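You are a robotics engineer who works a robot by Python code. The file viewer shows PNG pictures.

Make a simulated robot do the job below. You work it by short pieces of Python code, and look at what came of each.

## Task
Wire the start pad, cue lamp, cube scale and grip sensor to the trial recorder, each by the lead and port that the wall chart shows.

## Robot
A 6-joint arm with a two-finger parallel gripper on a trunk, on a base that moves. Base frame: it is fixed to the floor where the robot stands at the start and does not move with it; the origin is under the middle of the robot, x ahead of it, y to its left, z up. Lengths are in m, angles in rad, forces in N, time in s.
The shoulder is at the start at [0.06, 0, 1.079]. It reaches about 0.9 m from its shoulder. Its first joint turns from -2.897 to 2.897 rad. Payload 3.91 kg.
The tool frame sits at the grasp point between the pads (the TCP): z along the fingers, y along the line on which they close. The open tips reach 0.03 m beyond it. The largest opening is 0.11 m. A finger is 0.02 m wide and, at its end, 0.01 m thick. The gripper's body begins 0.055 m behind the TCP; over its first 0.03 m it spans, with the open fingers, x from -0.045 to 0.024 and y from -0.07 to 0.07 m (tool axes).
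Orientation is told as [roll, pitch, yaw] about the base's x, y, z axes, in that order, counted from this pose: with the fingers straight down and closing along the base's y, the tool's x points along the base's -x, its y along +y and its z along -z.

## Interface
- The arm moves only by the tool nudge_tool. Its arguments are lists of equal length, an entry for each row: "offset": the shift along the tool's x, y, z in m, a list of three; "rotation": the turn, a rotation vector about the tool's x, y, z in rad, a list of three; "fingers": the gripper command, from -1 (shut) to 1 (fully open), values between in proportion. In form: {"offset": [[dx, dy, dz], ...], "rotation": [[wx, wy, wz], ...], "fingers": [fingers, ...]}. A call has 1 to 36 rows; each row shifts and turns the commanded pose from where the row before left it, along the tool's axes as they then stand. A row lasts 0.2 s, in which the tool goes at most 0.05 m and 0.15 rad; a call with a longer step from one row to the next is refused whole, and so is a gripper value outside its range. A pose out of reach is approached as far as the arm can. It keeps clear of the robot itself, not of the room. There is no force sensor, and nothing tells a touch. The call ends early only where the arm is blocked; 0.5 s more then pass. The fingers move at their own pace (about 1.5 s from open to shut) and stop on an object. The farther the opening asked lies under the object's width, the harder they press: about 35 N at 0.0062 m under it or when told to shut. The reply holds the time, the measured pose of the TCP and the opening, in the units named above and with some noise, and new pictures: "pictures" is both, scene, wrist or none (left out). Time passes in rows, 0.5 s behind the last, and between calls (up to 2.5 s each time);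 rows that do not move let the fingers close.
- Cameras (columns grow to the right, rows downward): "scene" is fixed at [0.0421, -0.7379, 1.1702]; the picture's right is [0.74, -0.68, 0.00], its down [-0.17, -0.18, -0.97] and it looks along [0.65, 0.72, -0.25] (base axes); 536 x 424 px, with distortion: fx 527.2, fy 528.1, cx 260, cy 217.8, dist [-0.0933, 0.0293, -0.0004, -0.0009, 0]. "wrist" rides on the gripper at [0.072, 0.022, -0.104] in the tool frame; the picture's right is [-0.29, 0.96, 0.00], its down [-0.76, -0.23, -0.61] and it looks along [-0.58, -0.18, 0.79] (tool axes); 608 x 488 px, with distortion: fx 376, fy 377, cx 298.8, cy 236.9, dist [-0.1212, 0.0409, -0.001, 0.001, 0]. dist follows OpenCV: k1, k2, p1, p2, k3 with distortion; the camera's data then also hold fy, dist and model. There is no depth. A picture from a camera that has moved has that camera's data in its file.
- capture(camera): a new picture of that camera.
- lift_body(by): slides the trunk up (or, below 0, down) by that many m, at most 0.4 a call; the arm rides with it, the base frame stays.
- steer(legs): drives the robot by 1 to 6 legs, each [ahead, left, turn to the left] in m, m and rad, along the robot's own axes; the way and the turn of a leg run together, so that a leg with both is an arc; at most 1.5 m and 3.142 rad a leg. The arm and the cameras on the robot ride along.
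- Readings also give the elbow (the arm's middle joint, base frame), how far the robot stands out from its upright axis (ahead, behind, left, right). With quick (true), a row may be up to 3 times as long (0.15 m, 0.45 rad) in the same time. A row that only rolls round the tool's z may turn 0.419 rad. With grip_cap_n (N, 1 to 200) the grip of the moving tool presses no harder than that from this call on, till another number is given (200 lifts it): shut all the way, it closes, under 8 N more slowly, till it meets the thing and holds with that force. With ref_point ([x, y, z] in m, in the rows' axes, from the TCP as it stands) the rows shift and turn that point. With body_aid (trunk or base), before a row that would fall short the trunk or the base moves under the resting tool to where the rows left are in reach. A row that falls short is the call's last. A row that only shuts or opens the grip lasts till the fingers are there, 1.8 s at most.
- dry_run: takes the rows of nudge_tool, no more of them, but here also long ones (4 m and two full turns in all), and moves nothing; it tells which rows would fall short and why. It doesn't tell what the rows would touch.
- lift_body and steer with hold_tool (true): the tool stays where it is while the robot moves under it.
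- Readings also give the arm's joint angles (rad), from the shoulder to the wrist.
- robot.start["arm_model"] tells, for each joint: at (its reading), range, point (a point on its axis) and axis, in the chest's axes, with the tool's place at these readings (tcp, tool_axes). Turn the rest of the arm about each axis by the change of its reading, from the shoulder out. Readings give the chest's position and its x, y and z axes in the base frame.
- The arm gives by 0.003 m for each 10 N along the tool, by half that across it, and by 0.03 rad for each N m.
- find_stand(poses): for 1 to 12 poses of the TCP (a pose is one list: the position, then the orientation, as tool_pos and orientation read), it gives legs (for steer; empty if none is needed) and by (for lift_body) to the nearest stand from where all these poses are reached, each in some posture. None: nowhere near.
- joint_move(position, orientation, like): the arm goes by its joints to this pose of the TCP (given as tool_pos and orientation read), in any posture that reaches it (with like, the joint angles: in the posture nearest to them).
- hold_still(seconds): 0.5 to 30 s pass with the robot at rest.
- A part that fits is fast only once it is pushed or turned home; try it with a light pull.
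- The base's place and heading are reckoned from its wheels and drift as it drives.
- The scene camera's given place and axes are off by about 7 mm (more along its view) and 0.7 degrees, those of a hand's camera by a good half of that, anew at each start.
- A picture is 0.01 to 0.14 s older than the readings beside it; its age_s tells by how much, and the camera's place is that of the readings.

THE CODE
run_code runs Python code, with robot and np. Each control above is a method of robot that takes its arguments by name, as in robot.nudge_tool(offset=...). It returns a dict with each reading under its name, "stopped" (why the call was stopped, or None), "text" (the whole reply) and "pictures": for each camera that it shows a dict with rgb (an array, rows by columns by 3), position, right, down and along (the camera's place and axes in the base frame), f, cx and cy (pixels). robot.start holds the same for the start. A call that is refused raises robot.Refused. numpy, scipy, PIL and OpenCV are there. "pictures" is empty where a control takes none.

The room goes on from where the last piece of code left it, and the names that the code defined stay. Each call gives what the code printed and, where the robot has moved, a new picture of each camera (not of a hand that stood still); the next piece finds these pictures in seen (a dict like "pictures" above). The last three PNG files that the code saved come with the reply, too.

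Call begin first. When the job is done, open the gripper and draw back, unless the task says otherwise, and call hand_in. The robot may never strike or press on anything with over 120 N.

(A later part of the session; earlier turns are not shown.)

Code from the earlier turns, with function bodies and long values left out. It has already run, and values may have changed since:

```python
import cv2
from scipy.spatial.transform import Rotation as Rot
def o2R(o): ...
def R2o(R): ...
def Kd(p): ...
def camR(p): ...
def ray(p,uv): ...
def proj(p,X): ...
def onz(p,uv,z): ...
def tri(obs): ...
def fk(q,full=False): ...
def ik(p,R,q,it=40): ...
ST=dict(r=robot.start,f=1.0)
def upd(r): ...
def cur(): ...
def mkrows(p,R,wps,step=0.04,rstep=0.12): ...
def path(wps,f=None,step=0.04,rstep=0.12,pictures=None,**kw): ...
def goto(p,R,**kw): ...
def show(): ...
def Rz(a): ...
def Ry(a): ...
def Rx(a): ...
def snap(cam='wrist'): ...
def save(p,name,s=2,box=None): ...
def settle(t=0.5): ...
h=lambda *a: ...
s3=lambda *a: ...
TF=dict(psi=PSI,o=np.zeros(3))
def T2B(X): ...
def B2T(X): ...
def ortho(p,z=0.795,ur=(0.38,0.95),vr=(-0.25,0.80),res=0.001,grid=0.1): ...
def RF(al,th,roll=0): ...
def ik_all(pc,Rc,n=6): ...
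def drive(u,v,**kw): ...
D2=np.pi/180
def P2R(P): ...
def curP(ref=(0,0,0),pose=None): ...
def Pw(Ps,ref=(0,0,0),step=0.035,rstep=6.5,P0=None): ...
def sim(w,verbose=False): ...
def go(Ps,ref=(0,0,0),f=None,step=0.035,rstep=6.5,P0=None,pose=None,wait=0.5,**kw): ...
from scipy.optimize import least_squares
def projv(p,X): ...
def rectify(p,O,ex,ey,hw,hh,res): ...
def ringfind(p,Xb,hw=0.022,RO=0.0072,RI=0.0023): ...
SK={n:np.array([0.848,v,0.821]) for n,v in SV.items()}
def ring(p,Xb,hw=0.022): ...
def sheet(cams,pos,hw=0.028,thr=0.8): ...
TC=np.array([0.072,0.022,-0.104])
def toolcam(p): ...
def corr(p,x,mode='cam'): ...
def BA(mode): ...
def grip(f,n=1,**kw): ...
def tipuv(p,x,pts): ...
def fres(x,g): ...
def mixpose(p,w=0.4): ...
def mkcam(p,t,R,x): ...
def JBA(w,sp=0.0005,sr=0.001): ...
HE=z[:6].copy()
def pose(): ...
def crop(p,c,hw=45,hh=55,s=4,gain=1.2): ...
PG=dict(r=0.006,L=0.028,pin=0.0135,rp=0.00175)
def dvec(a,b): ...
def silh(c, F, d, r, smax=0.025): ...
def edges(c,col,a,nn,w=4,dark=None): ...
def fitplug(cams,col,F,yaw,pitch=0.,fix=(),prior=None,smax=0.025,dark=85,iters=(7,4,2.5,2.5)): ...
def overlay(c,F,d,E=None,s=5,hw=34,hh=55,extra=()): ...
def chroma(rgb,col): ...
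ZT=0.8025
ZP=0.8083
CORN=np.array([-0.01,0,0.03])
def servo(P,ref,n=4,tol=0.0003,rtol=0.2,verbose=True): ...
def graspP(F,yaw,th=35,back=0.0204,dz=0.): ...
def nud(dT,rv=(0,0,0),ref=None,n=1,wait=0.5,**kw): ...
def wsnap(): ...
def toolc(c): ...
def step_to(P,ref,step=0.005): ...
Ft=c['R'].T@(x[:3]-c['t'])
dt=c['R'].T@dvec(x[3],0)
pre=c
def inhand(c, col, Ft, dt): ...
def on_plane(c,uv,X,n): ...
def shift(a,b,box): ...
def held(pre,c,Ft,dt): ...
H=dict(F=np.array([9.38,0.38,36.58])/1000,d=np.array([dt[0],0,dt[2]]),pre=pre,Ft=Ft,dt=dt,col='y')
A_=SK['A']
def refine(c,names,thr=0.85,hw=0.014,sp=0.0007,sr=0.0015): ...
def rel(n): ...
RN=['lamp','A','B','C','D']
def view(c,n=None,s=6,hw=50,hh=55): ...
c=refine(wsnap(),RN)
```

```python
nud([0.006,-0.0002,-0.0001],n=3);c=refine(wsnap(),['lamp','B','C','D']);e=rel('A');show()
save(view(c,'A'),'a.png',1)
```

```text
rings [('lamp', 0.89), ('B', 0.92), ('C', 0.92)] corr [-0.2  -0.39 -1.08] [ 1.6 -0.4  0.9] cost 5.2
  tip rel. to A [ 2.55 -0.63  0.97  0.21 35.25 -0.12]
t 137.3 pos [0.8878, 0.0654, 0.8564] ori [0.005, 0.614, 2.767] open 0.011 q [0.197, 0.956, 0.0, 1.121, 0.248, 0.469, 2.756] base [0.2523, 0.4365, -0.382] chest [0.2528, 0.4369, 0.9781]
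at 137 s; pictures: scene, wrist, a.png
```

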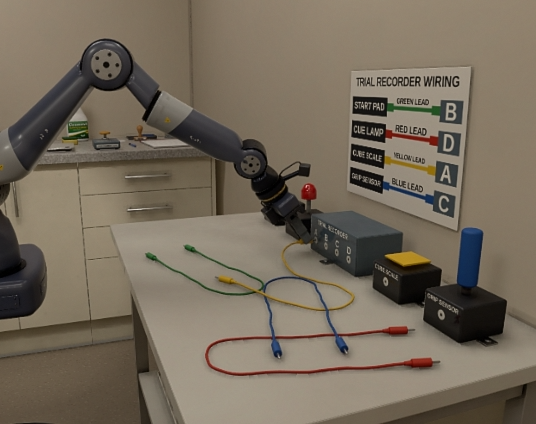

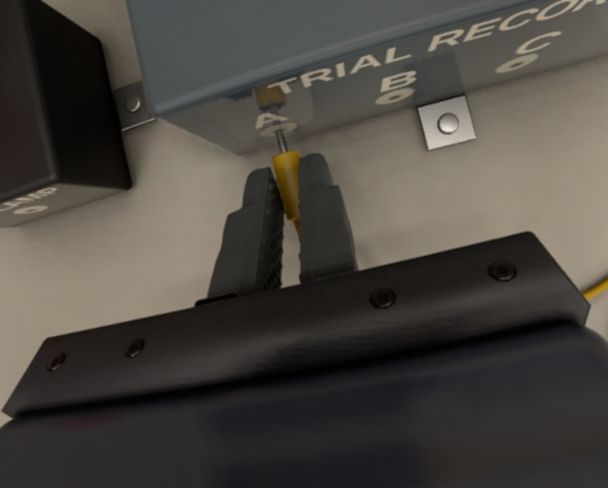

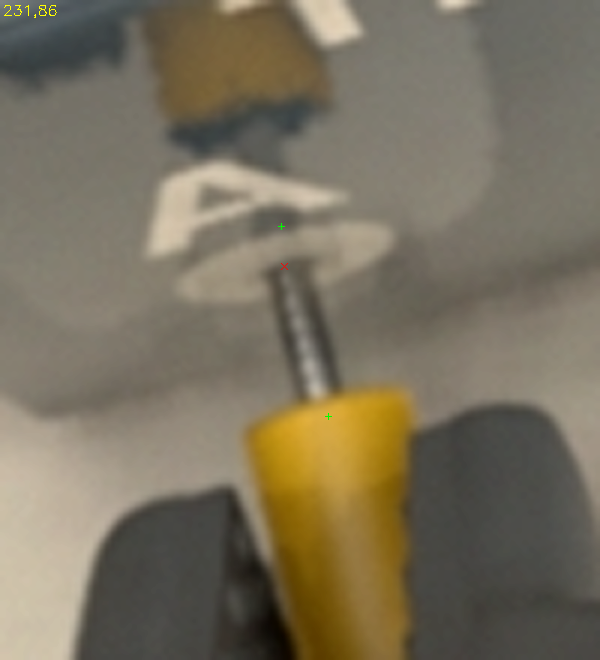

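```python
tl=[]
for d in ([0.005,0.0002,-0.0004],[0.005,0,0]):
    nud(d,n=3);c=refine(wsnap(),['lamp','B','C','D'],0.8);e=rel('A');tl.append(view(c,'A'))
save(np.hstack(tl),'a.png',1)
```

```text
rings [('lamp', 0.86), ('B', 0.91), ('C', 0.9)] corr [ 0.18 -0.16 -0.28] [ 2.4 -0.9  1.4] cost 5.9
  tip rel. to A [ 6.7  -0.62  0.93  0.21 35.13  0.03]
  rings [('lamp', 0.83), ('B', 0.9), ('C', 0.9)] corr [-0.13  0.14 -1.08] [ 3.7 -1.3  1.8] cost 14.1
  tip rel. to A [ 9.2  -0.63  0.55  0.16 34.89  0.38]
at 140 s; pictures: scene, wrist, a.png
```

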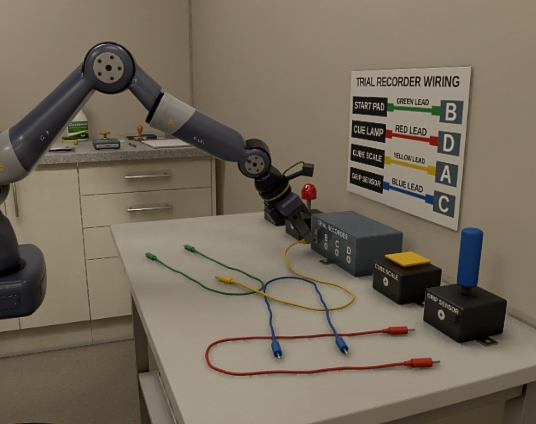

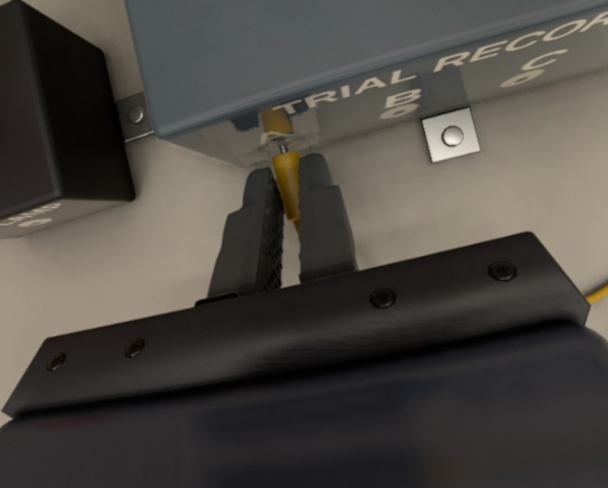

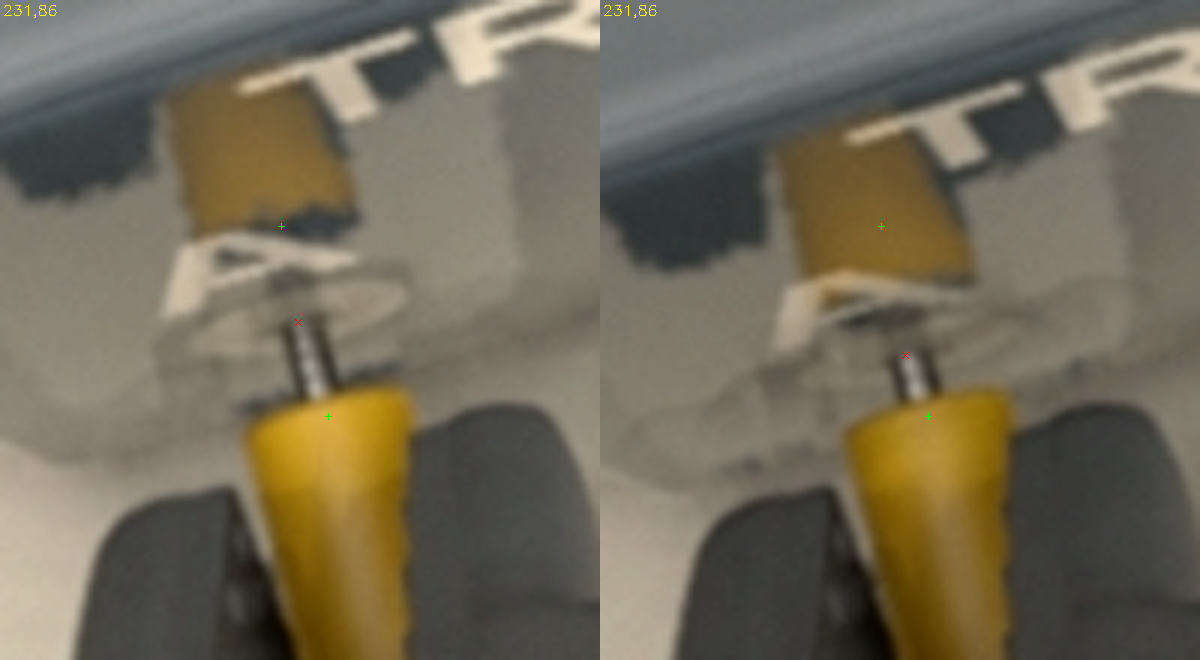

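```python
tl=[]
for d in ([0.003,0,0],[0.003,0,0]):
    nud(d,n=3);c=refine(wsnap(),['B','C','D'],0.8);e=rel('A');tl.append(view(c,'A'));show()
save(np.hstack(tl),'a.png',1)
```

```text
rings [('B', 0.88), ('C', 0.89)] corr [-0.17  0.11 -1.9 ] [ 1.1 -0.1  0.1] cost 8.4
  tip rel. to A [13.13 -0.8  -0.22 -0.   34.82  0.17]
t 141.4 pos [0.8976, 0.06, 0.8563] ori [-0.002, 0.608, 2.76] open 0.011 q [0.194, 0.986, 0.0, 1.061, 0.23, 0.506, 2.782] base [0.2523, 0.4364, -0.382] chest [0.2521, 0.437, 0.9784]
  rings [('B', 0.87), ('C', 0.88)] corr [-0.02 -0.3  -1.61] [ 1.  -0.2 -0.3] cost 6.4
  tip rel. to A [13.92 -0.8  -0.46 -0.02 34.48  0.13]
t 142.6 pos [0.8974, 0.0607, 0.8561] ori [-0.002, 0.602, 2.759] open 0.011 q [0.192, 0.991, 0.0, 1.047, 0.218, 0.522, 2.794] base [0.2522, 0.4365, -0.382] chest [0.2515, 0.4372, 0.9784]
at 143 s; pictures: scene, wrist, a.png
```

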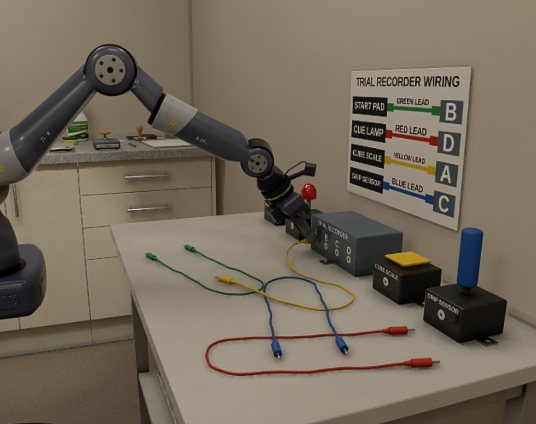

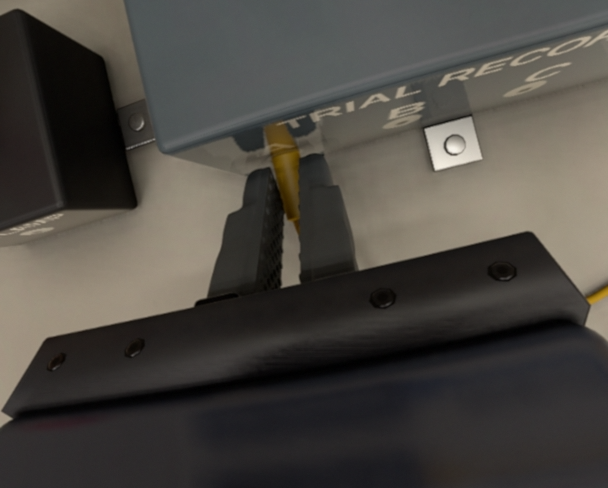

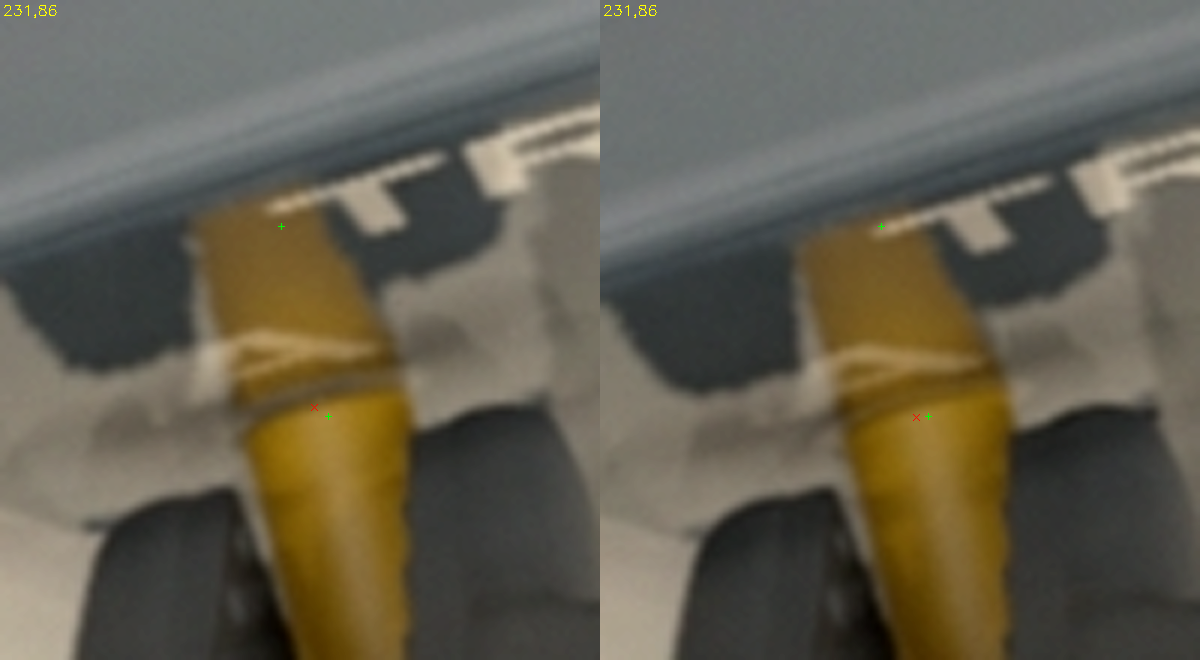

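```python
tl=[];cmd=19.07
for d in (2,-4,-3,-2):
    nud([d/1000,0,0],n=2);cmd+=d;c=refine(wsnap(),['B','C','D'],0.75);print('cmd',cmd);e=rel('A');tl.append(view(c,'A',6,30,35))
save(np.hstack(tl),'a.png',1)
```

```text
rings [('B', 0.86), ('C', 0.87)] corr [ 0.16  0.35 -1.34] [ 0.9 -0.2 -0.4] cost 4.7
cmd 21.07
  tip rel. to A [13.89 -0.78 -0.45  0.07 34.24  0.19]
  rings [('B', 0.87), ('C', 0.87)] corr [ 0.43 -0.1  -1.27] [ 0.9 -0.2 -0.8] cost 4.8
cmd 17.07
  tip rel. to A [13.85 -0.71 -0.3   0.14 34.62  0.25]
  rings [('B', 0.88), ('C', 0.88)] corr [ 0.11 -0.35 -1.27] [ 0.8 -0.2 -0.5] cost 4.3
cmd 14.07
  tip rel. to A [13.82 -0.72 -0.2   0.   35.16  0.17]
  rings [('B', 0.88), ('C', 0.88)] corr [ 0.56 -1.01 -1.  ] [ 0.5 -0.1 -0. ] cost 5.2
cmd 12.07
  tip rel. to A [13.79 -0.68 -0.22 -0.03 35.39  0.05]
at 147 s; pictures: scene, wrist, a.png
```

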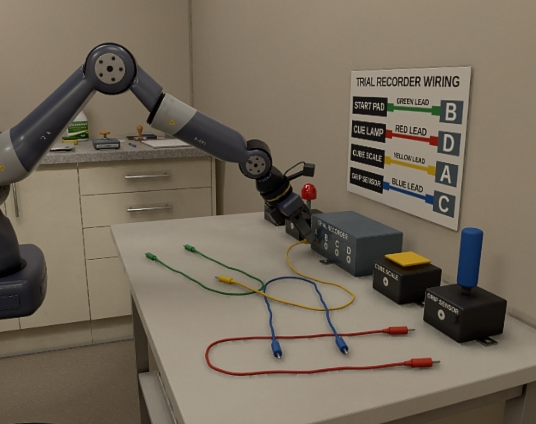

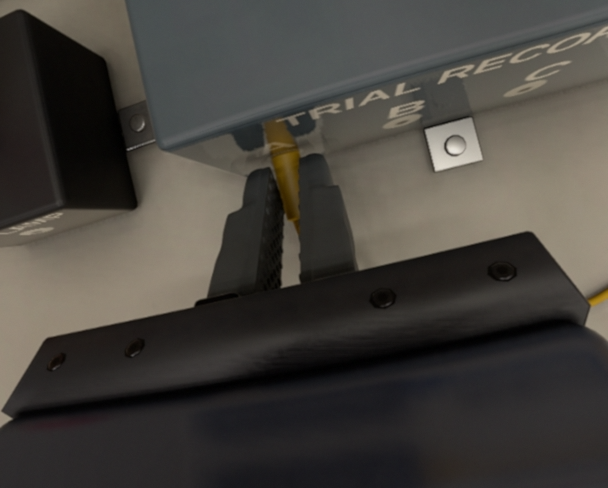

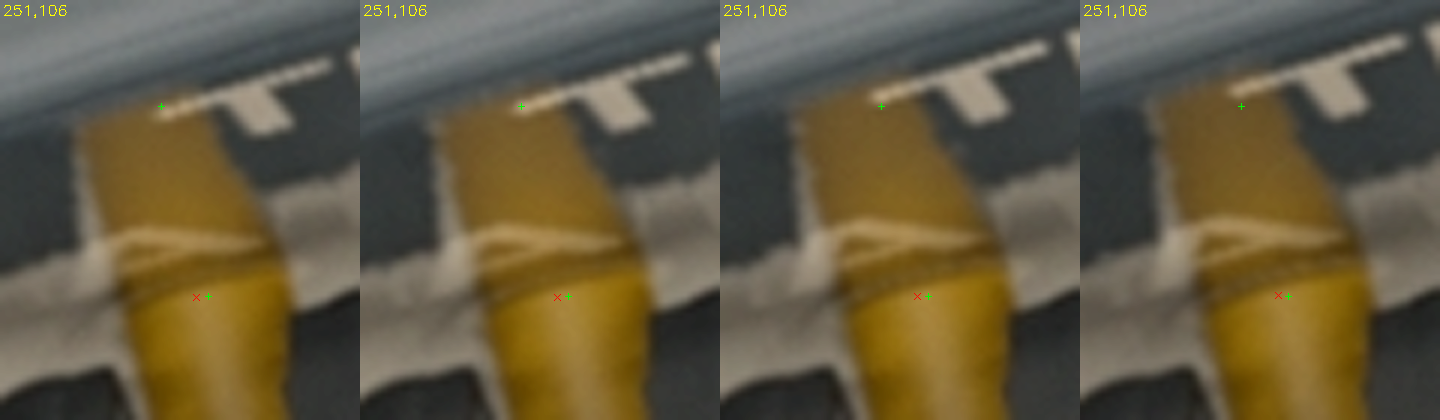

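```python
def release(n=None):
    grip(-0.52)
    R=cur()[1];upd(robot.nudge_tool(offset=[[0,0,-0.01]]*4,rotation=[[0,0,0]]*4,fingers=[ST['f']]*4));settle()
    return wsnap()
nud([0.003,0,0],n=2);c=release();save(c,'a.png',2,(130,0,480,300))
go([0.70,0.36,0.96,10,35,0]);c=wsnap()
s=snap('scene');save(ortho(s,z=0.795,res=0.001),'b.png',1)
```

```text
at 153 s; pictures: scene, wrist, a.png, b.png
```

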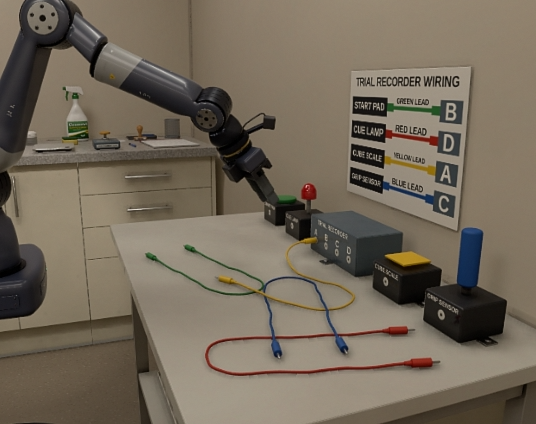

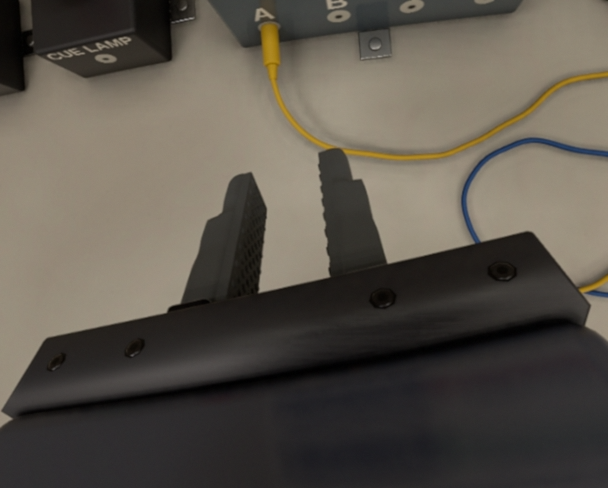

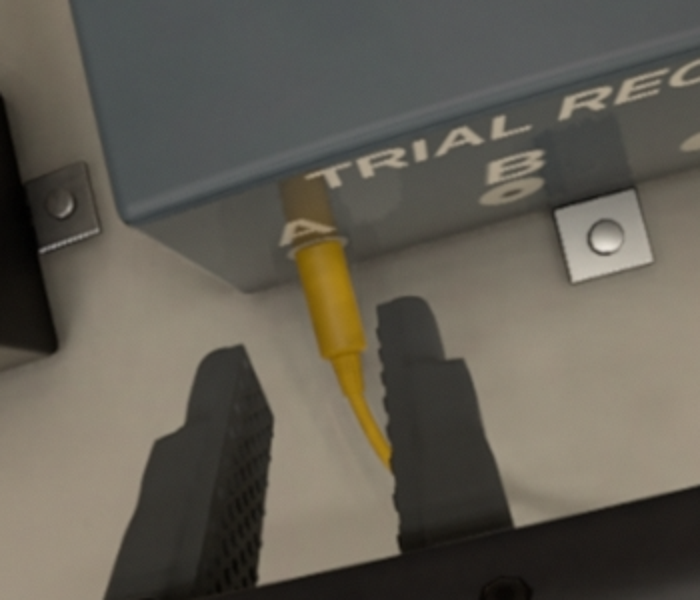

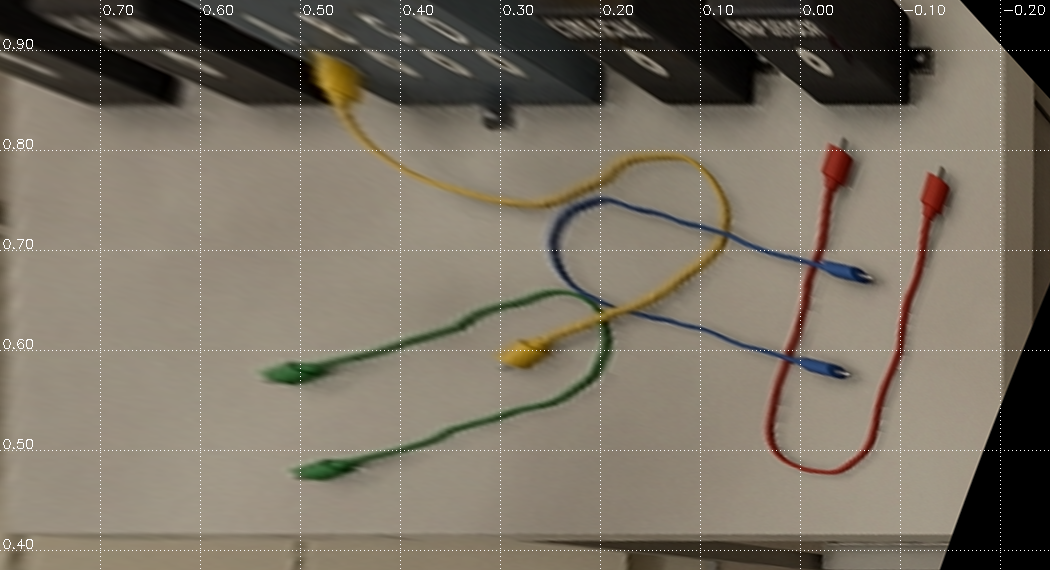

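```python
def findplug(c,col,u,v,a,hw=0.045):
    res=0.0005;Rt=Rz(TF['psi']);O=T2B([u,v,ZP]);im=rectify(c,O,-Rt[:,1],-Rt[:,0],hw,hw,res)
    C=chroma(im,col);m=(C>0.45*np.percentile(C,99)).astype('u1')
    m=cv2.morphologyEx(m,cv2.MORPH_OPEN,cv2.getStructuringElement(cv2.MORPH_ELLIPSE,(19,19)))
    n,lab,st,ce=cv2.connectedComponentsWithStats(m);c0=(im.shape[0]-1)/2
    k=min(range(1,n),key=lambda i:np.hypot(*(ce[i]-c0)))
    ys,xs=np.nonzero(lab==k);P=np.stack([u-(ys-c0)*res,v-(xs-c0)*res],1);mu=P.mean(0)
    w,V=np.linalg.eigh(np.cov((P-mu).T));d=V[:,1]
    if d@[np.cos(a*D2),np.sin(a*D2)]<0: d=-d
    s=(P-mu)@d;F=mu+d*s.max();print('  blob len %.1f mm'%(np.ptp(s)*1000),F,np.degrees(np.arctan2(d[1],d[0])))
    return T2B([F[0],F[1],ZP]),np.arctan2(d[1],d[0])+TF['psi']
def fit1(c,col,F,yaw):
    F=F.copy();F[2]=ZP
    x,E,rms=fitplug([c],col,F,yaw,fix=(2,4),dark=70,iters=(5,3,2.5))
    print('  fit',B2T(x[:3]),'yaw %.2f r %.3f rms %.2f n %d'%((x[3]-TF['psi'])/D2,x[5]*1000,rms,E[0][1].sum()))
    return x,E
def hover(col,u,v,a,via=(),th=35):
    back=0.02;P=[u-back*np.cos(a*D2),v-back*np.sin(a*D2),ZT+0.04,a,th,0]
    up=list(P);up[2]=ZT+0.075
    go(list(via)+[up,P],CORN,f=-0.45);c=wsnap()
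    F,yaw=findplug(c,col,u,v,a);x,E=fit1(c,col,F,yaw)
    c=step_to(graspP(x[:3],x[3],th,dz=0.016),CORN,0.01);x,E=fit1(c,col,x[:3],x[3])
    save(overlay(c,x[:3],dvec(x[3],0),E[0],5,70,70),'a.png',1);return x
x=hover('g',0.572,0.517,109,via=[[0.60,0.48,0.92,80,35,0]])
```

```text
blob len 31.8 mm [0.5661 0.515 ] 109.28384942913142
  fit [0.5664 0.5142 0.8083] yaw 108.77 r 5.635 rms 0.11 n 23
  fit [0.5697 0.5156 0.8083] yaw 108.97 r 8.950 rms 0.11 n 18
at 158 s; pictures: scene, wrist, a.png
```

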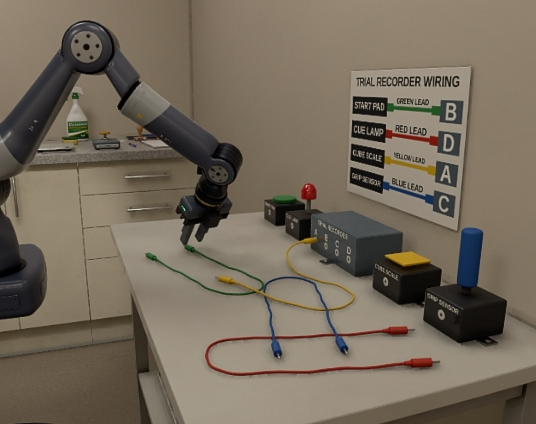

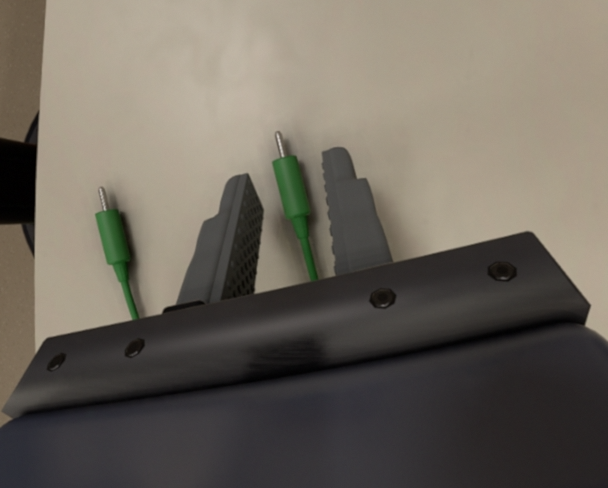

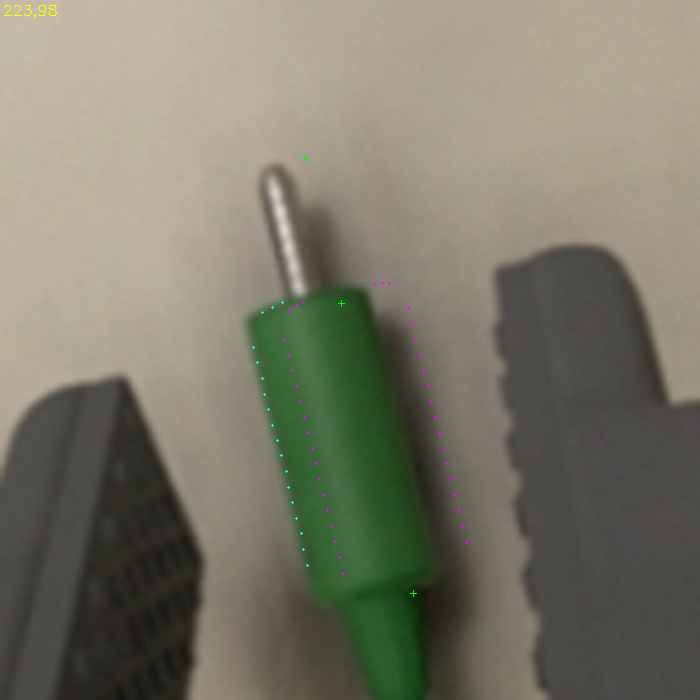

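```python
def fit1(c,col,F,yaw):
    F=F.copy();F[2]=ZP
    x,E,rms=fitplug([c],col,F,yaw,fix=(2,4),dark=None,iters=(5,3,2.5))
    print('  fit',B2T(x[:3]),'yaw %.2f r %.3f rms %.2f n %d'%((x[3]-TF['psi'])/D2,x[5]*1000,rms,E[0][1].sum()))
    assert 0.0053<x[5]<0.0065
    return x,E
def perr(x,th=35):
    e=((graspP(x[:3],x[3],th)-curP(CORN,pose()))*[1e3,1e3,1e3,1,1,1]);print('  to go',e.round(2));return e
def pick(col,x,th=35):
    global H
    c=step_to(graspP(x[:3],x[3],th,dz=0.003),CORN);x,E=fit1(c,col,x[:3],x[3]);e=perr(x,th)
    # the rest: sideways by the picture, down by the mean of aim and reading
    P=graspP(x[:3],x[3],th,dz=-0.0002);P[2]+=0.4*(-e[2]/1000-0.003)
    c=step_to(P,CORN);x,E=fit1(c,col,x[:3],x[3]);e=perr(x,th)
    if e[2]<-0.7:
        nud([0,0,-0.0011]);c=wsnap();x,E=fit1(c,col,x[:3],x[3]);e=perr(x,th)
    Ft=c['R'].T@(x[:3]-c['t']);dt=c['R'].T@dvec(x[3],0);print('  in tool',Ft*1000,dt)
    pre=c;grip(-1);settle();c1=wsnap();print('  opening',ST['r']['opening'])
    F1=held(pre,c1,Ft,dt);print('  held',F1*1000)
    d=np.array([dt[0],0,dt[2]]);d/=np.linalg.norm(d)
    H=dict(F=F1,d=d,pre=c1,Ft=F1,dt=d,col=col,tip=F1+PG['pin']*d,th=np.degrees(np.arctan2(d[2],d[0])))
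    nud([0,0,0.02],n=4);c2=wsnap();print('  lifted',held(c1,c2,F1,d)*1000,ST['r']['opening'])
    save(np.hstack([overlay(toolc(pre),Ft,dt,E[0],5,45,55),overlay(toolc(c1),F1,d,None,5,45,55),overlay(toolc(c2),F1,d,None,5,45,55)]),'a.png',1)
c=ST['w'];x,E=fit1(c,'g',*findplug(c,'g',0.572,0.505,109))
pick('g',x)
```

```text
blob len 31.5 mm [0.5662 0.5158] 109.00364158828062
  fit [0.5666 0.515  0.8083] yaw 108.62 r 5.738 rms 0.23 n 38
  fit [0.566  0.5149 0.8083] yaw 108.45 r 5.694 rms 0.21 n 38
  to go [-0.34  0.87 -3.35 -0.43  0.08 -0.1 ]
  fit [0.5667 0.514  0.8083] yaw 108.41 r 5.717 rms 0.28 n 38
  to go [-0.2  -0.66  1.34  0.1  -0.34  0.2 ]
  in tool [ 9.9677 -0.4124 36.1412] [ 0.8157 -0.0018  0.5784]
  opening 0.0106
shift front [ 2.03 -1.83] 0.99 tip [ 2.24 -2.08] 0.97
  held [10.3828  0.6196 36.4356]
shift front [-0.09  0.37] 0.85 tip [-0.04 -0.  ] 0.95
  lifted [10.2689  0.5443 36.3548] 0.0106
at 164 s; pictures: scene, wrist, a.png
```

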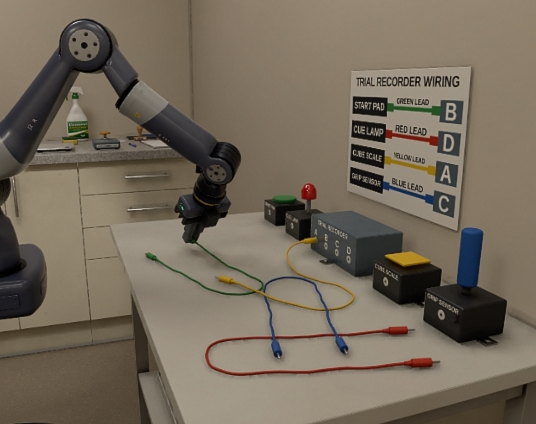

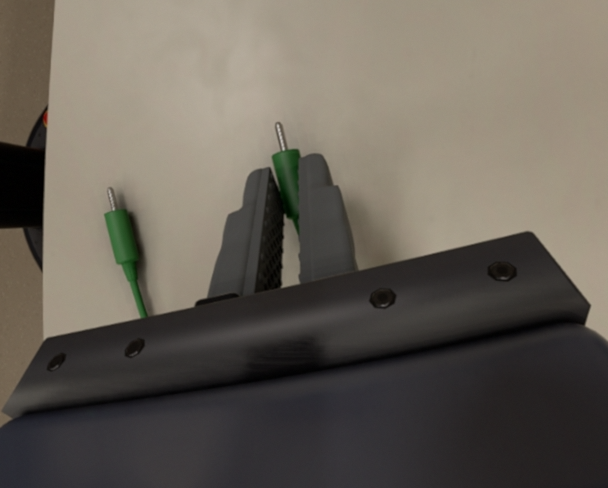

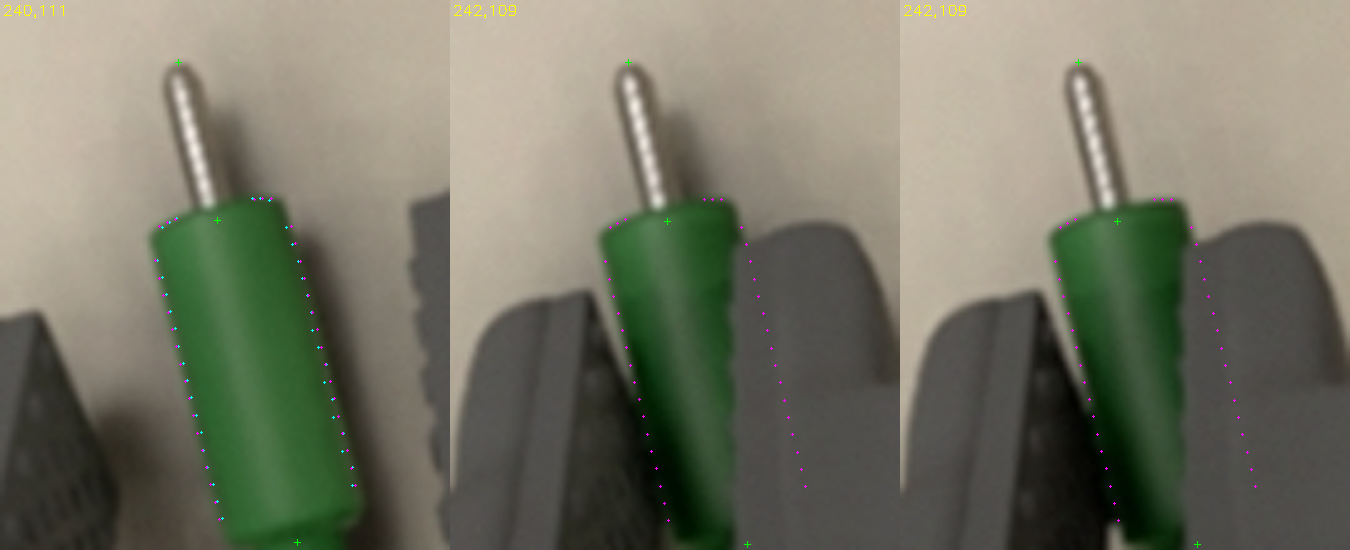

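```python
def shrink():
    up=np.array([H['d'][2],0,-H['d'][0]]);h=(H['F']-CORN)@up;h2=min(0.5*(h+0.0055),0.006)
    o=TC+HE[:3];v=H['F']-o;H['F']=H['F']+v*(h2-h)/(v@up);H['Ft']=H['F'];H['tip']=H['F']+PG['pin']*H['d'];print('  h',h*1000,'->',h2*1000)
FA=dict(a=0.2)
def lineup(n,names,via=(),roll=0):
    S=SK[n];a=FA['a']+360*np.round(curP()[3]/360) if not len(via) else FA['a']+360*np.round(via[-1][3]/360)
    go(list(via)+[[S[0]-0.025,S[1],S[2],a,H['th'],roll]],H['tip'],step=0.015,rstep=5)
    c=refine(wsnap(),names);rel(n);print('  slip',(held(H['pre'],c,H['F'],H['d'])-H['F'])*1000)
    c=step_to([S[0]-0.008,S[1],S[2],a,H['th'],roll],H['tip']);c=refine(c,names);e=rel(n)
    for u in (-5,-3):
        nud(np.array([u-e[0],-0.7*(e[1]+0.3),-0.7*e[2]])/1000);c=refine(wsnap(),names);e=rel(n)
    save(view(c,n),'a.png',1);return e
shrink()
e=lineup('B',['lamp','B','C','D'],via=[[0.66,0.50,0.85,75,35,0],[0.75,0.44,0.85,30,35,0],[0.79,0.35,0.845,5,35,0]])
```

```text
h 6.540449333720425 -> 6.0
  rings [('B', 0.94), ('C', 0.94)] corr [ 0.57 -0.32 -0.41] [-0.1  0.1  0.2] cost 1.3
  tip rel. to B [-25.14   0.96   1.75   0.4   35.45  -0.04]
shift front [-0.2   0.48] 0.8 tip [-0.25  0.77] 0.56
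  slip [-0.1423 -0.1315 -0.1009]
  rings [('B', 0.94), ('C', 0.93), ('D', 0.93)] corr [ 0.53 -0.39  0.01] [ 0.9 -0.4 -0.3] cost 3.1
  tip rel. to B [-8.85 -0.44  0.54 -0.11 35.49  0.02]
  rings [('B', 0.92), ('C', 0.93), ('D', 0.93)] corr [-0.21  0.49  0.74] [ 0.2 -0.2  1.2] cost 4.2
  tip rel. to B [-4.37  0.43  0.48 -0.09 35.44 -0.01]
  rings [('B', 0.91), ('C', 0.92), ('D', 0.93)] corr [-0.03  0.11  0.56] [-0.2 -0.1  0.6] cost 1.4
  tip rel. to B [-2.45  0.09 -0.78 -0.1  35.47 -0.05]
at 175 s; pictures: scene, wrist, a.png
```

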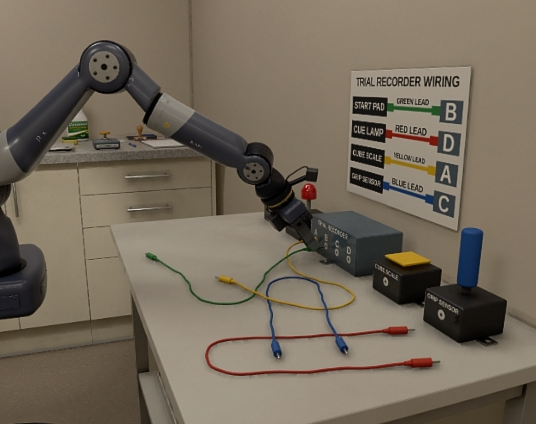

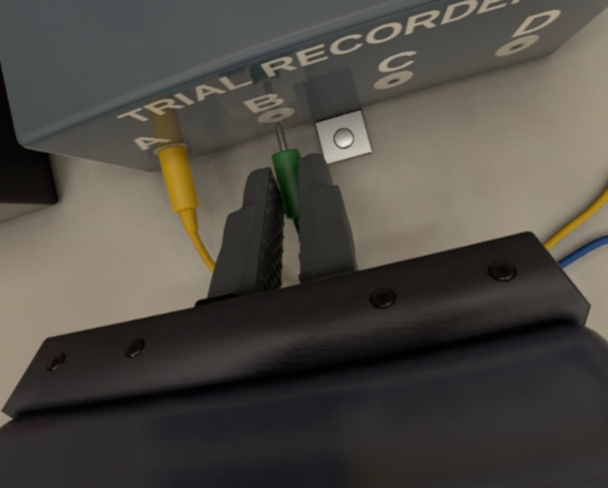

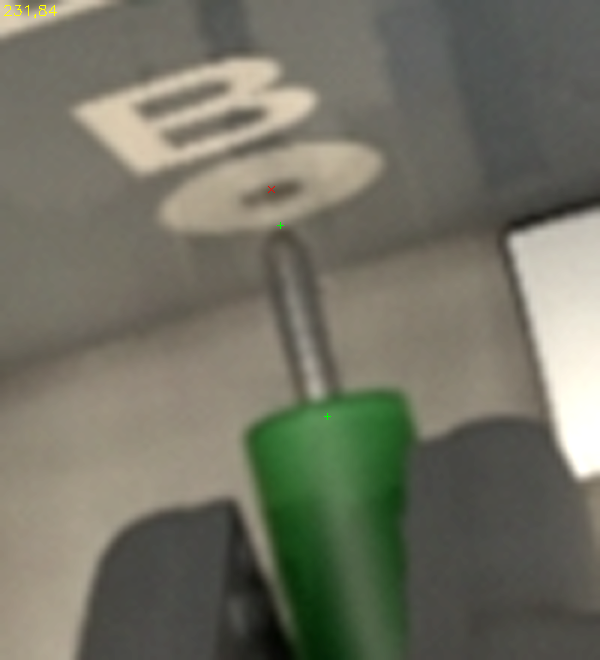

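```python
def push(n,names,e,thr=0.75):
    tl=[];cmd=e[0]
    nud(np.array([3.5-e[0],-0.5*(e[1]+0.3),-0.5*e[2]])/1000,n=3);cmd=3.5
    c=refine(wsnap(),names,thr);e=rel(n);tl.append(view(c,n,4,36,45))
    if e[0]<1.8:
        save(np.hstack(tl),'a.png',1);print('not entered');return False
    for d in (5.5,5,4,3,-7,-2):
        nud([d/1000,0,0],n=3);cmd+=d;c=refine(wsnap(),names,thr);print('cmd',cmd,end='');e=rel(n);tl.append(view(c,n,4,36,45))
        if d>0 and cmd-e[0]>9: print('large lag');break
    while len(tl)<8: tl.append(np.zeros_like(tl[0]))
    save(np.vstack([np.hstack(tl[:4]),np.hstack(tl[4:])]),'a.png',1);return e
e=push('B',['C','D'],e)
```

```text
rings [('C', 0.92), ('D', 0.92)] corr [ 0.21 -0.36 -0.14] [ 0.1 -0.   0. ] cost 0.4
  tip rel. to B [ 0.98 -0.56  0.34 -0.1  35.27  0.1 ]
not entered
at 176 s; pictures: scene, wrist, a.png
```

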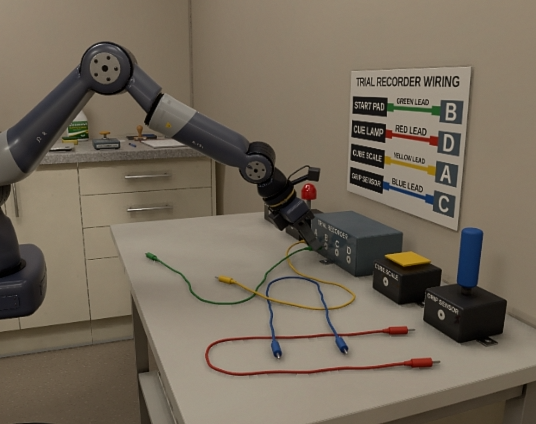

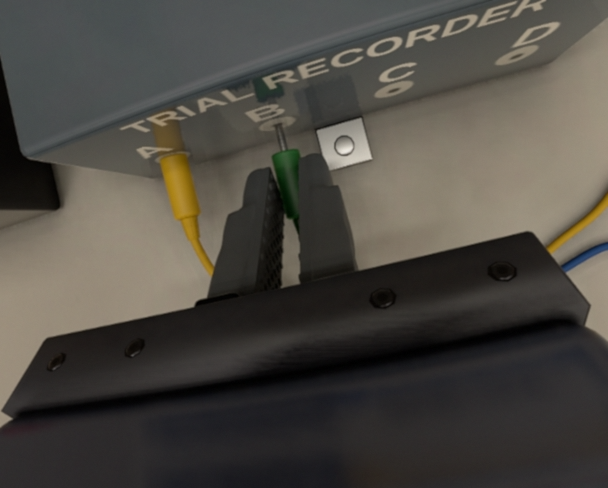

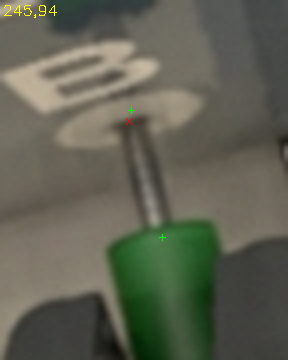

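```python
v0=view(ST['w'],'B',8,36,40)
nud([0.002,0.0002,0],n=2);c=refine(wsnap(),['C','D']);e=rel('B');print('  slip',(held(H['pre'],c,H['F'],H['d'])-H['F'])*1000)
save(np.hstack([v0,view(c,'B',8,36,40)]),'a.png',1)
```

```text
rings [('C', 0.92), ('D', 0.92)] corr [-0.36 -0.39  0.04] [-0.2  0.1  0.5] cost 0.8
  tip rel. to B [ 3.68 -0.51  1.15 -0.06 35.5   0.02]
shift front [0.   0.25] 0.75 tip [1.75 8.  ] 0.75
  slip [-0.0851 -0.0242 -0.0603]
at 177 s; pictures: scene, wrist, a.png
```

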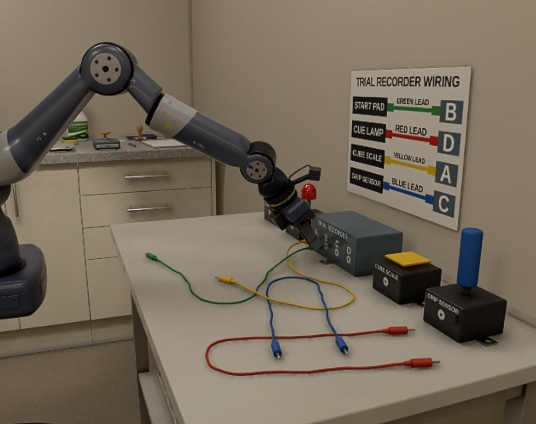

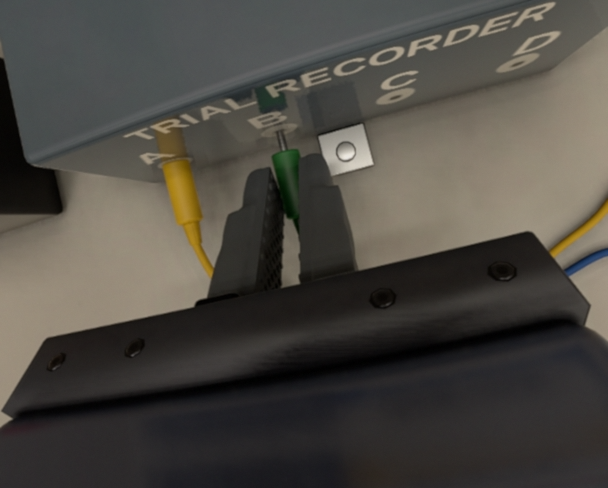

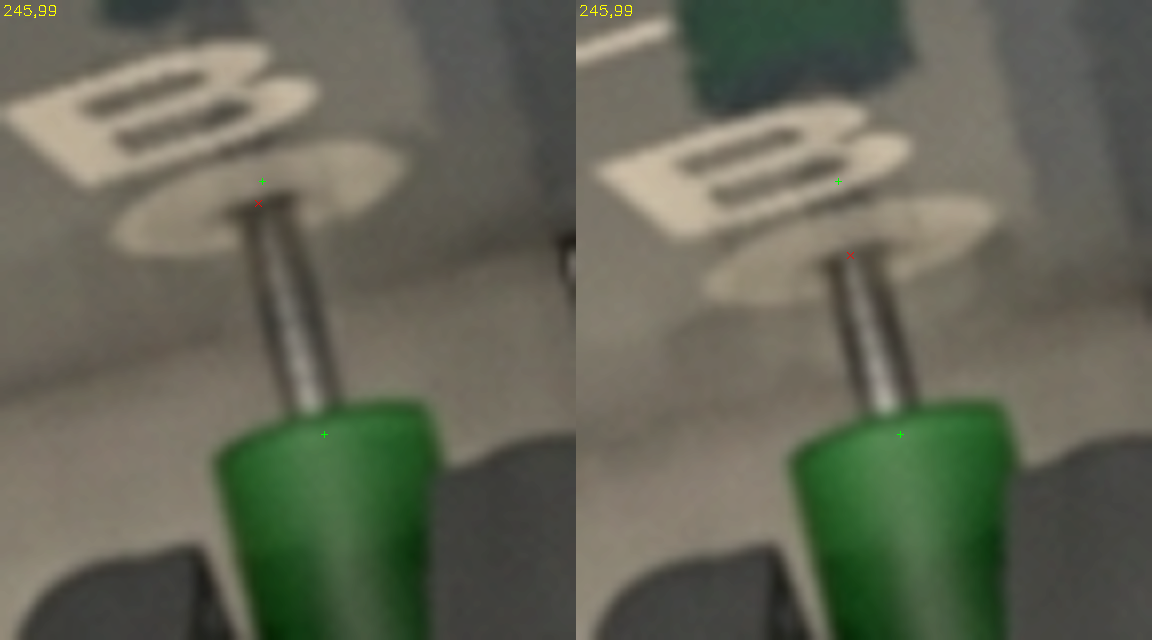

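```python
OFF=np.array([-0.5,0.8])
def home(n,names,cmd,thr=0.75,dz=0):
    tl=[]
    for i,d in enumerate((10-cmd,5,3.5,2.5,-6,-2.5)):
        nud([d/1000,0,dz/1000 if i==0 else 0],n=3);cmd+=d;c=refine(wsnap(),names,thr);print('cmd',cmd,end='');e=rel(n);tl.append(view(c,n,4,30,40))
        if d>0 and cmd-e[0]>9.5: print('large lag');break
    save(np.hstack(tl),'a.png',1);return e
e=home('B',['C','D'],5.5,dz=0.5)
```

```text
rings [('C', 0.92), ('D', 0.91)] corr [-0.25 -0.38 -0.25] [ 0.2  0.  -0.3] cost 0.6
cmd 10.0  tip rel. to B [ 7.38 -0.43  1.24 -0.16 35.39 -0.09]
  rings [('C', 0.9), ('D', 0.9)] corr [-0.08  0.44 -0.3 ] [ 0.2 -0.   0.2] cost 0.7
cmd 15.0  tip rel. to B [11.3  -0.33  0.91 -0.22 35.07 -0.03]
  rings [('C', 0.89), ('D', 0.89)] corr [-0.61 -0.26 -0.51] [ 0.3  0.  -0.2] cost 1.5
cmd 18.5  tip rel. to B [13.76 -0.29  1.02 -0.18 34.83 -0.05]
  rings [] corr [0. 0. 0.] [0. 0. 0.] cost 0.0
cmd 21.0  tip rel. to B [15.03 -0.22  1.47  0.02 34.62 -0.01]
  rings [('C', 0.89), ('D', 0.9)] corr [-0.26  0.08 -0.05] [ 0.1  0.  -0.3] cost 0.2
cmd 15.0  tip rel. to B [13.76 -0.29  1.05 -0.01 35.04  0.04]
  rings [('C', 0.9), ('D', 0.9)] corr [-0.7  -0.32 -0.72] [ 0.4  0.1 -0.1] cost 2.4
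cmd 12.5  tip rel. to B [13.72 -0.3   1.12 -0.02 35.62  0.02]
at 185 s; pictures: scene, wrist, a.png
```

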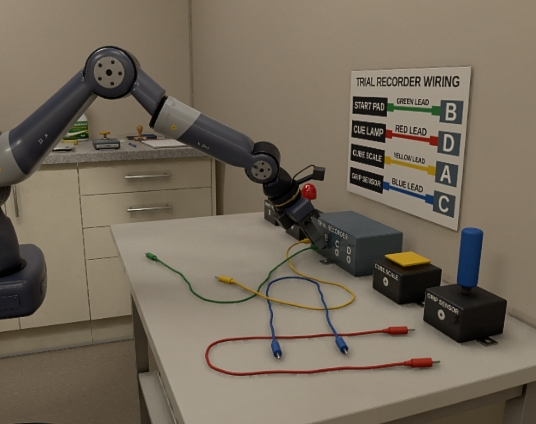

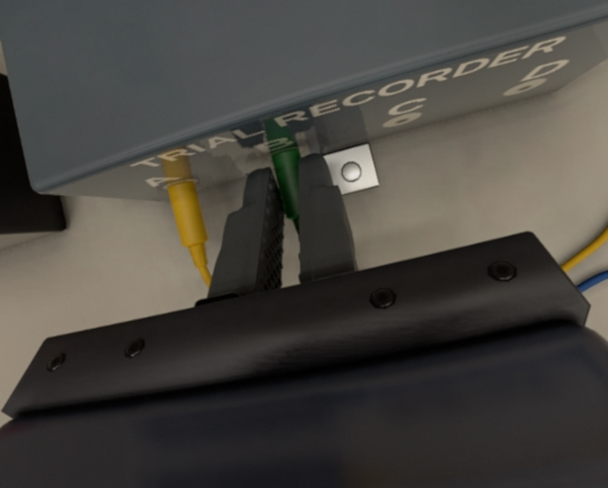

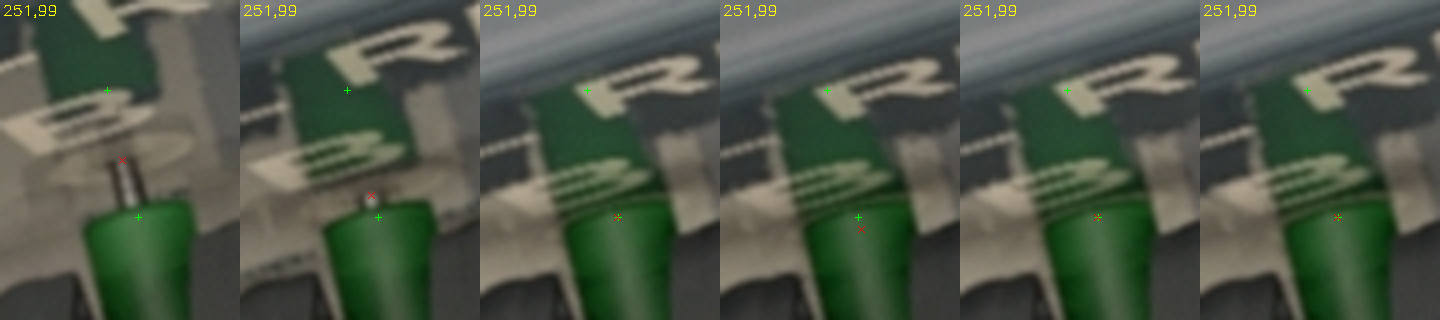

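```python
nud([0.0025,0,0],n=2);c=release();save(c,'a.png',2,(130,0,480,300))
go([0.68,0.40,0.98,30,35,0]);c=wsnap()
s=snap('scene');save(ortho(s,z=0.795,res=0.001),'b.png',1)
```

```text
at 191 s; pictures: scene, wrist, a.png, b.png
```

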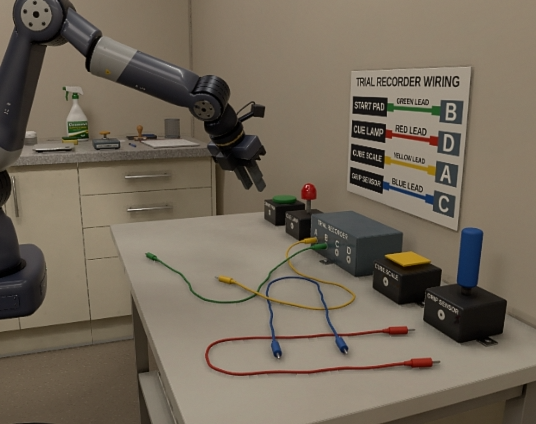

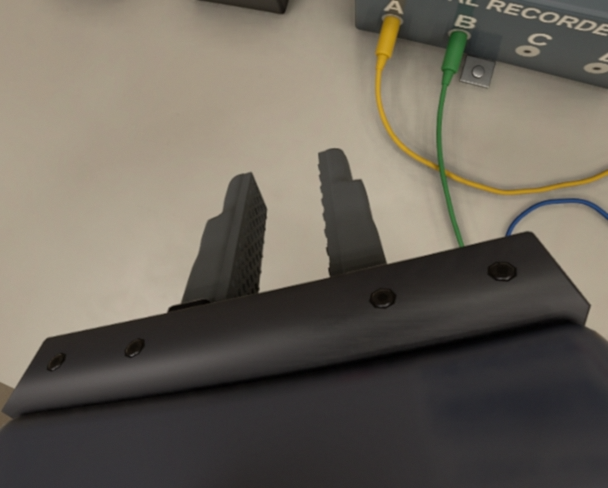

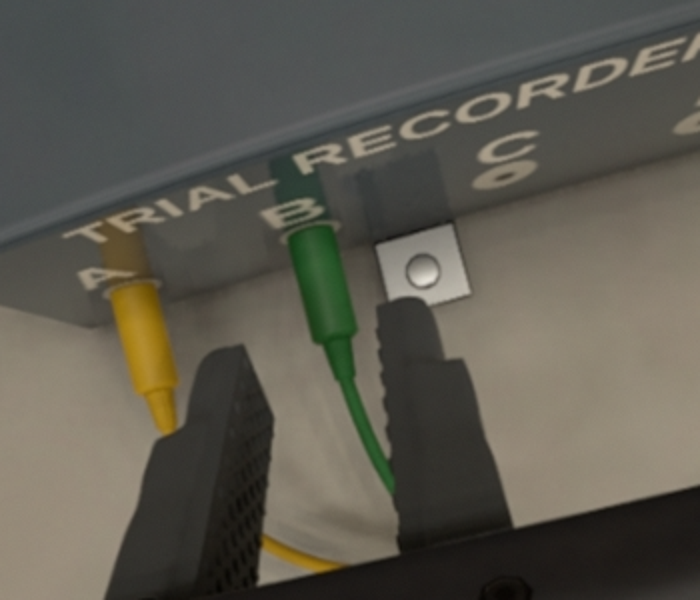

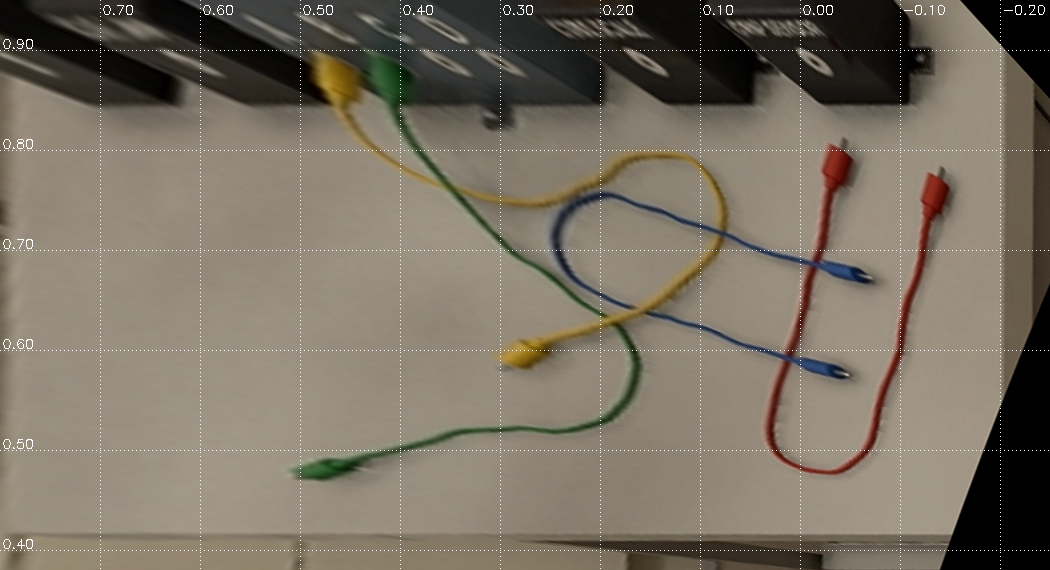

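```python
def refine(c,names,thr=0.85,hw=0.02,sp=0.0007,sr=0.0015):
    ob=[]
    for n in names:
        uv0=projv(c,T2B(SK[n]))
        if not(22<uv0[0]<586 and 14<uv0[1]<300): continue
        uv,s,_,_=ring(c,T2B(SK[n]),hw)
        if s>thr: ob.append((n,uv,s))
    def mk(z): return mkcam(c,c['t']+z[:3],Rot.from_rotvec(z[3:]).as_matrix()@c['R'],HE)
    def res(z):
        k=mk(z);return np.concatenate([(projv(k,T2B(SK[n]))-uv)/0.12 for n,uv,s in ob]+[z[:3]/sp,z[3:]/sr])
    r=least_squares(res,np.zeros(6),x_scale=0.001);k=mk(r.x)
    print('  rings',' '.join('%s:%.2f'%(n,s) for n,uv,s in ob),'corr',(Rz(-TF['psi'])@r.x[:3]*1000).round(1),'cost %.1f'%(2*r.cost),end='')
    ST['w']=k;return k
go([[0.58,0.48,1.0,120,10,0],[0.55,0.48,1.0,260,10,0],[0.62,0.52,0.98,330,35,0]]);show()
def driveto(u,v):
    x,y,hd=ST['r']['robot x, y, heading']
    d=Rz(-hd)@(T2B([u,v,0])-np.array([x,y,0]));d[2]=0
    upd(robot.steer(legs=[[float(d[0]),float(d[1]),float(TF['psi']-hd)]]));settle(1.0)
    x,y,hd=ST['r']['robot x, y, heading'];print('base',B2T([x,y,0])[:2],hd-TF['psi'])
driveto(0.06,0.14)
VV=[]
for P in [[0.70,0.20,0.93,355,45,0],[0.75,0.23,0.89,355,40,0],[0.72,0.17,0.92,330,35,0]]:
    go(P);VV.append(wsnap())
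SK['scale']=np.array([0.841,0.104,0.8305]);SK['grip']=np.array([0.842,-0.05,0.8305]);SK['start']=np.array([0.839,0.68,0.8305])
ob,im=sheet(VV,{n:T2B(SK[n]) for n in ['C','D','scale','grip']},0.035);save(np.transpose(im,(0,1,2)),'a.png',1)
```

```text
t 202.4 pos [0.7671, 0.2537, 0.9792] ori [0.003, 0.607, 2.245] open 0.0269 q [-0.202, 0.379, 0.0, 1.665, -0.613, 0.714, -2.028] base [0.2523, 0.4365, -0.382] chest [0.2532, 0.4365, 0.9789]
base [0.06   0.1363] 0.0040000000000000036
at 211 s; pictures: scene, wrist, a.png
```

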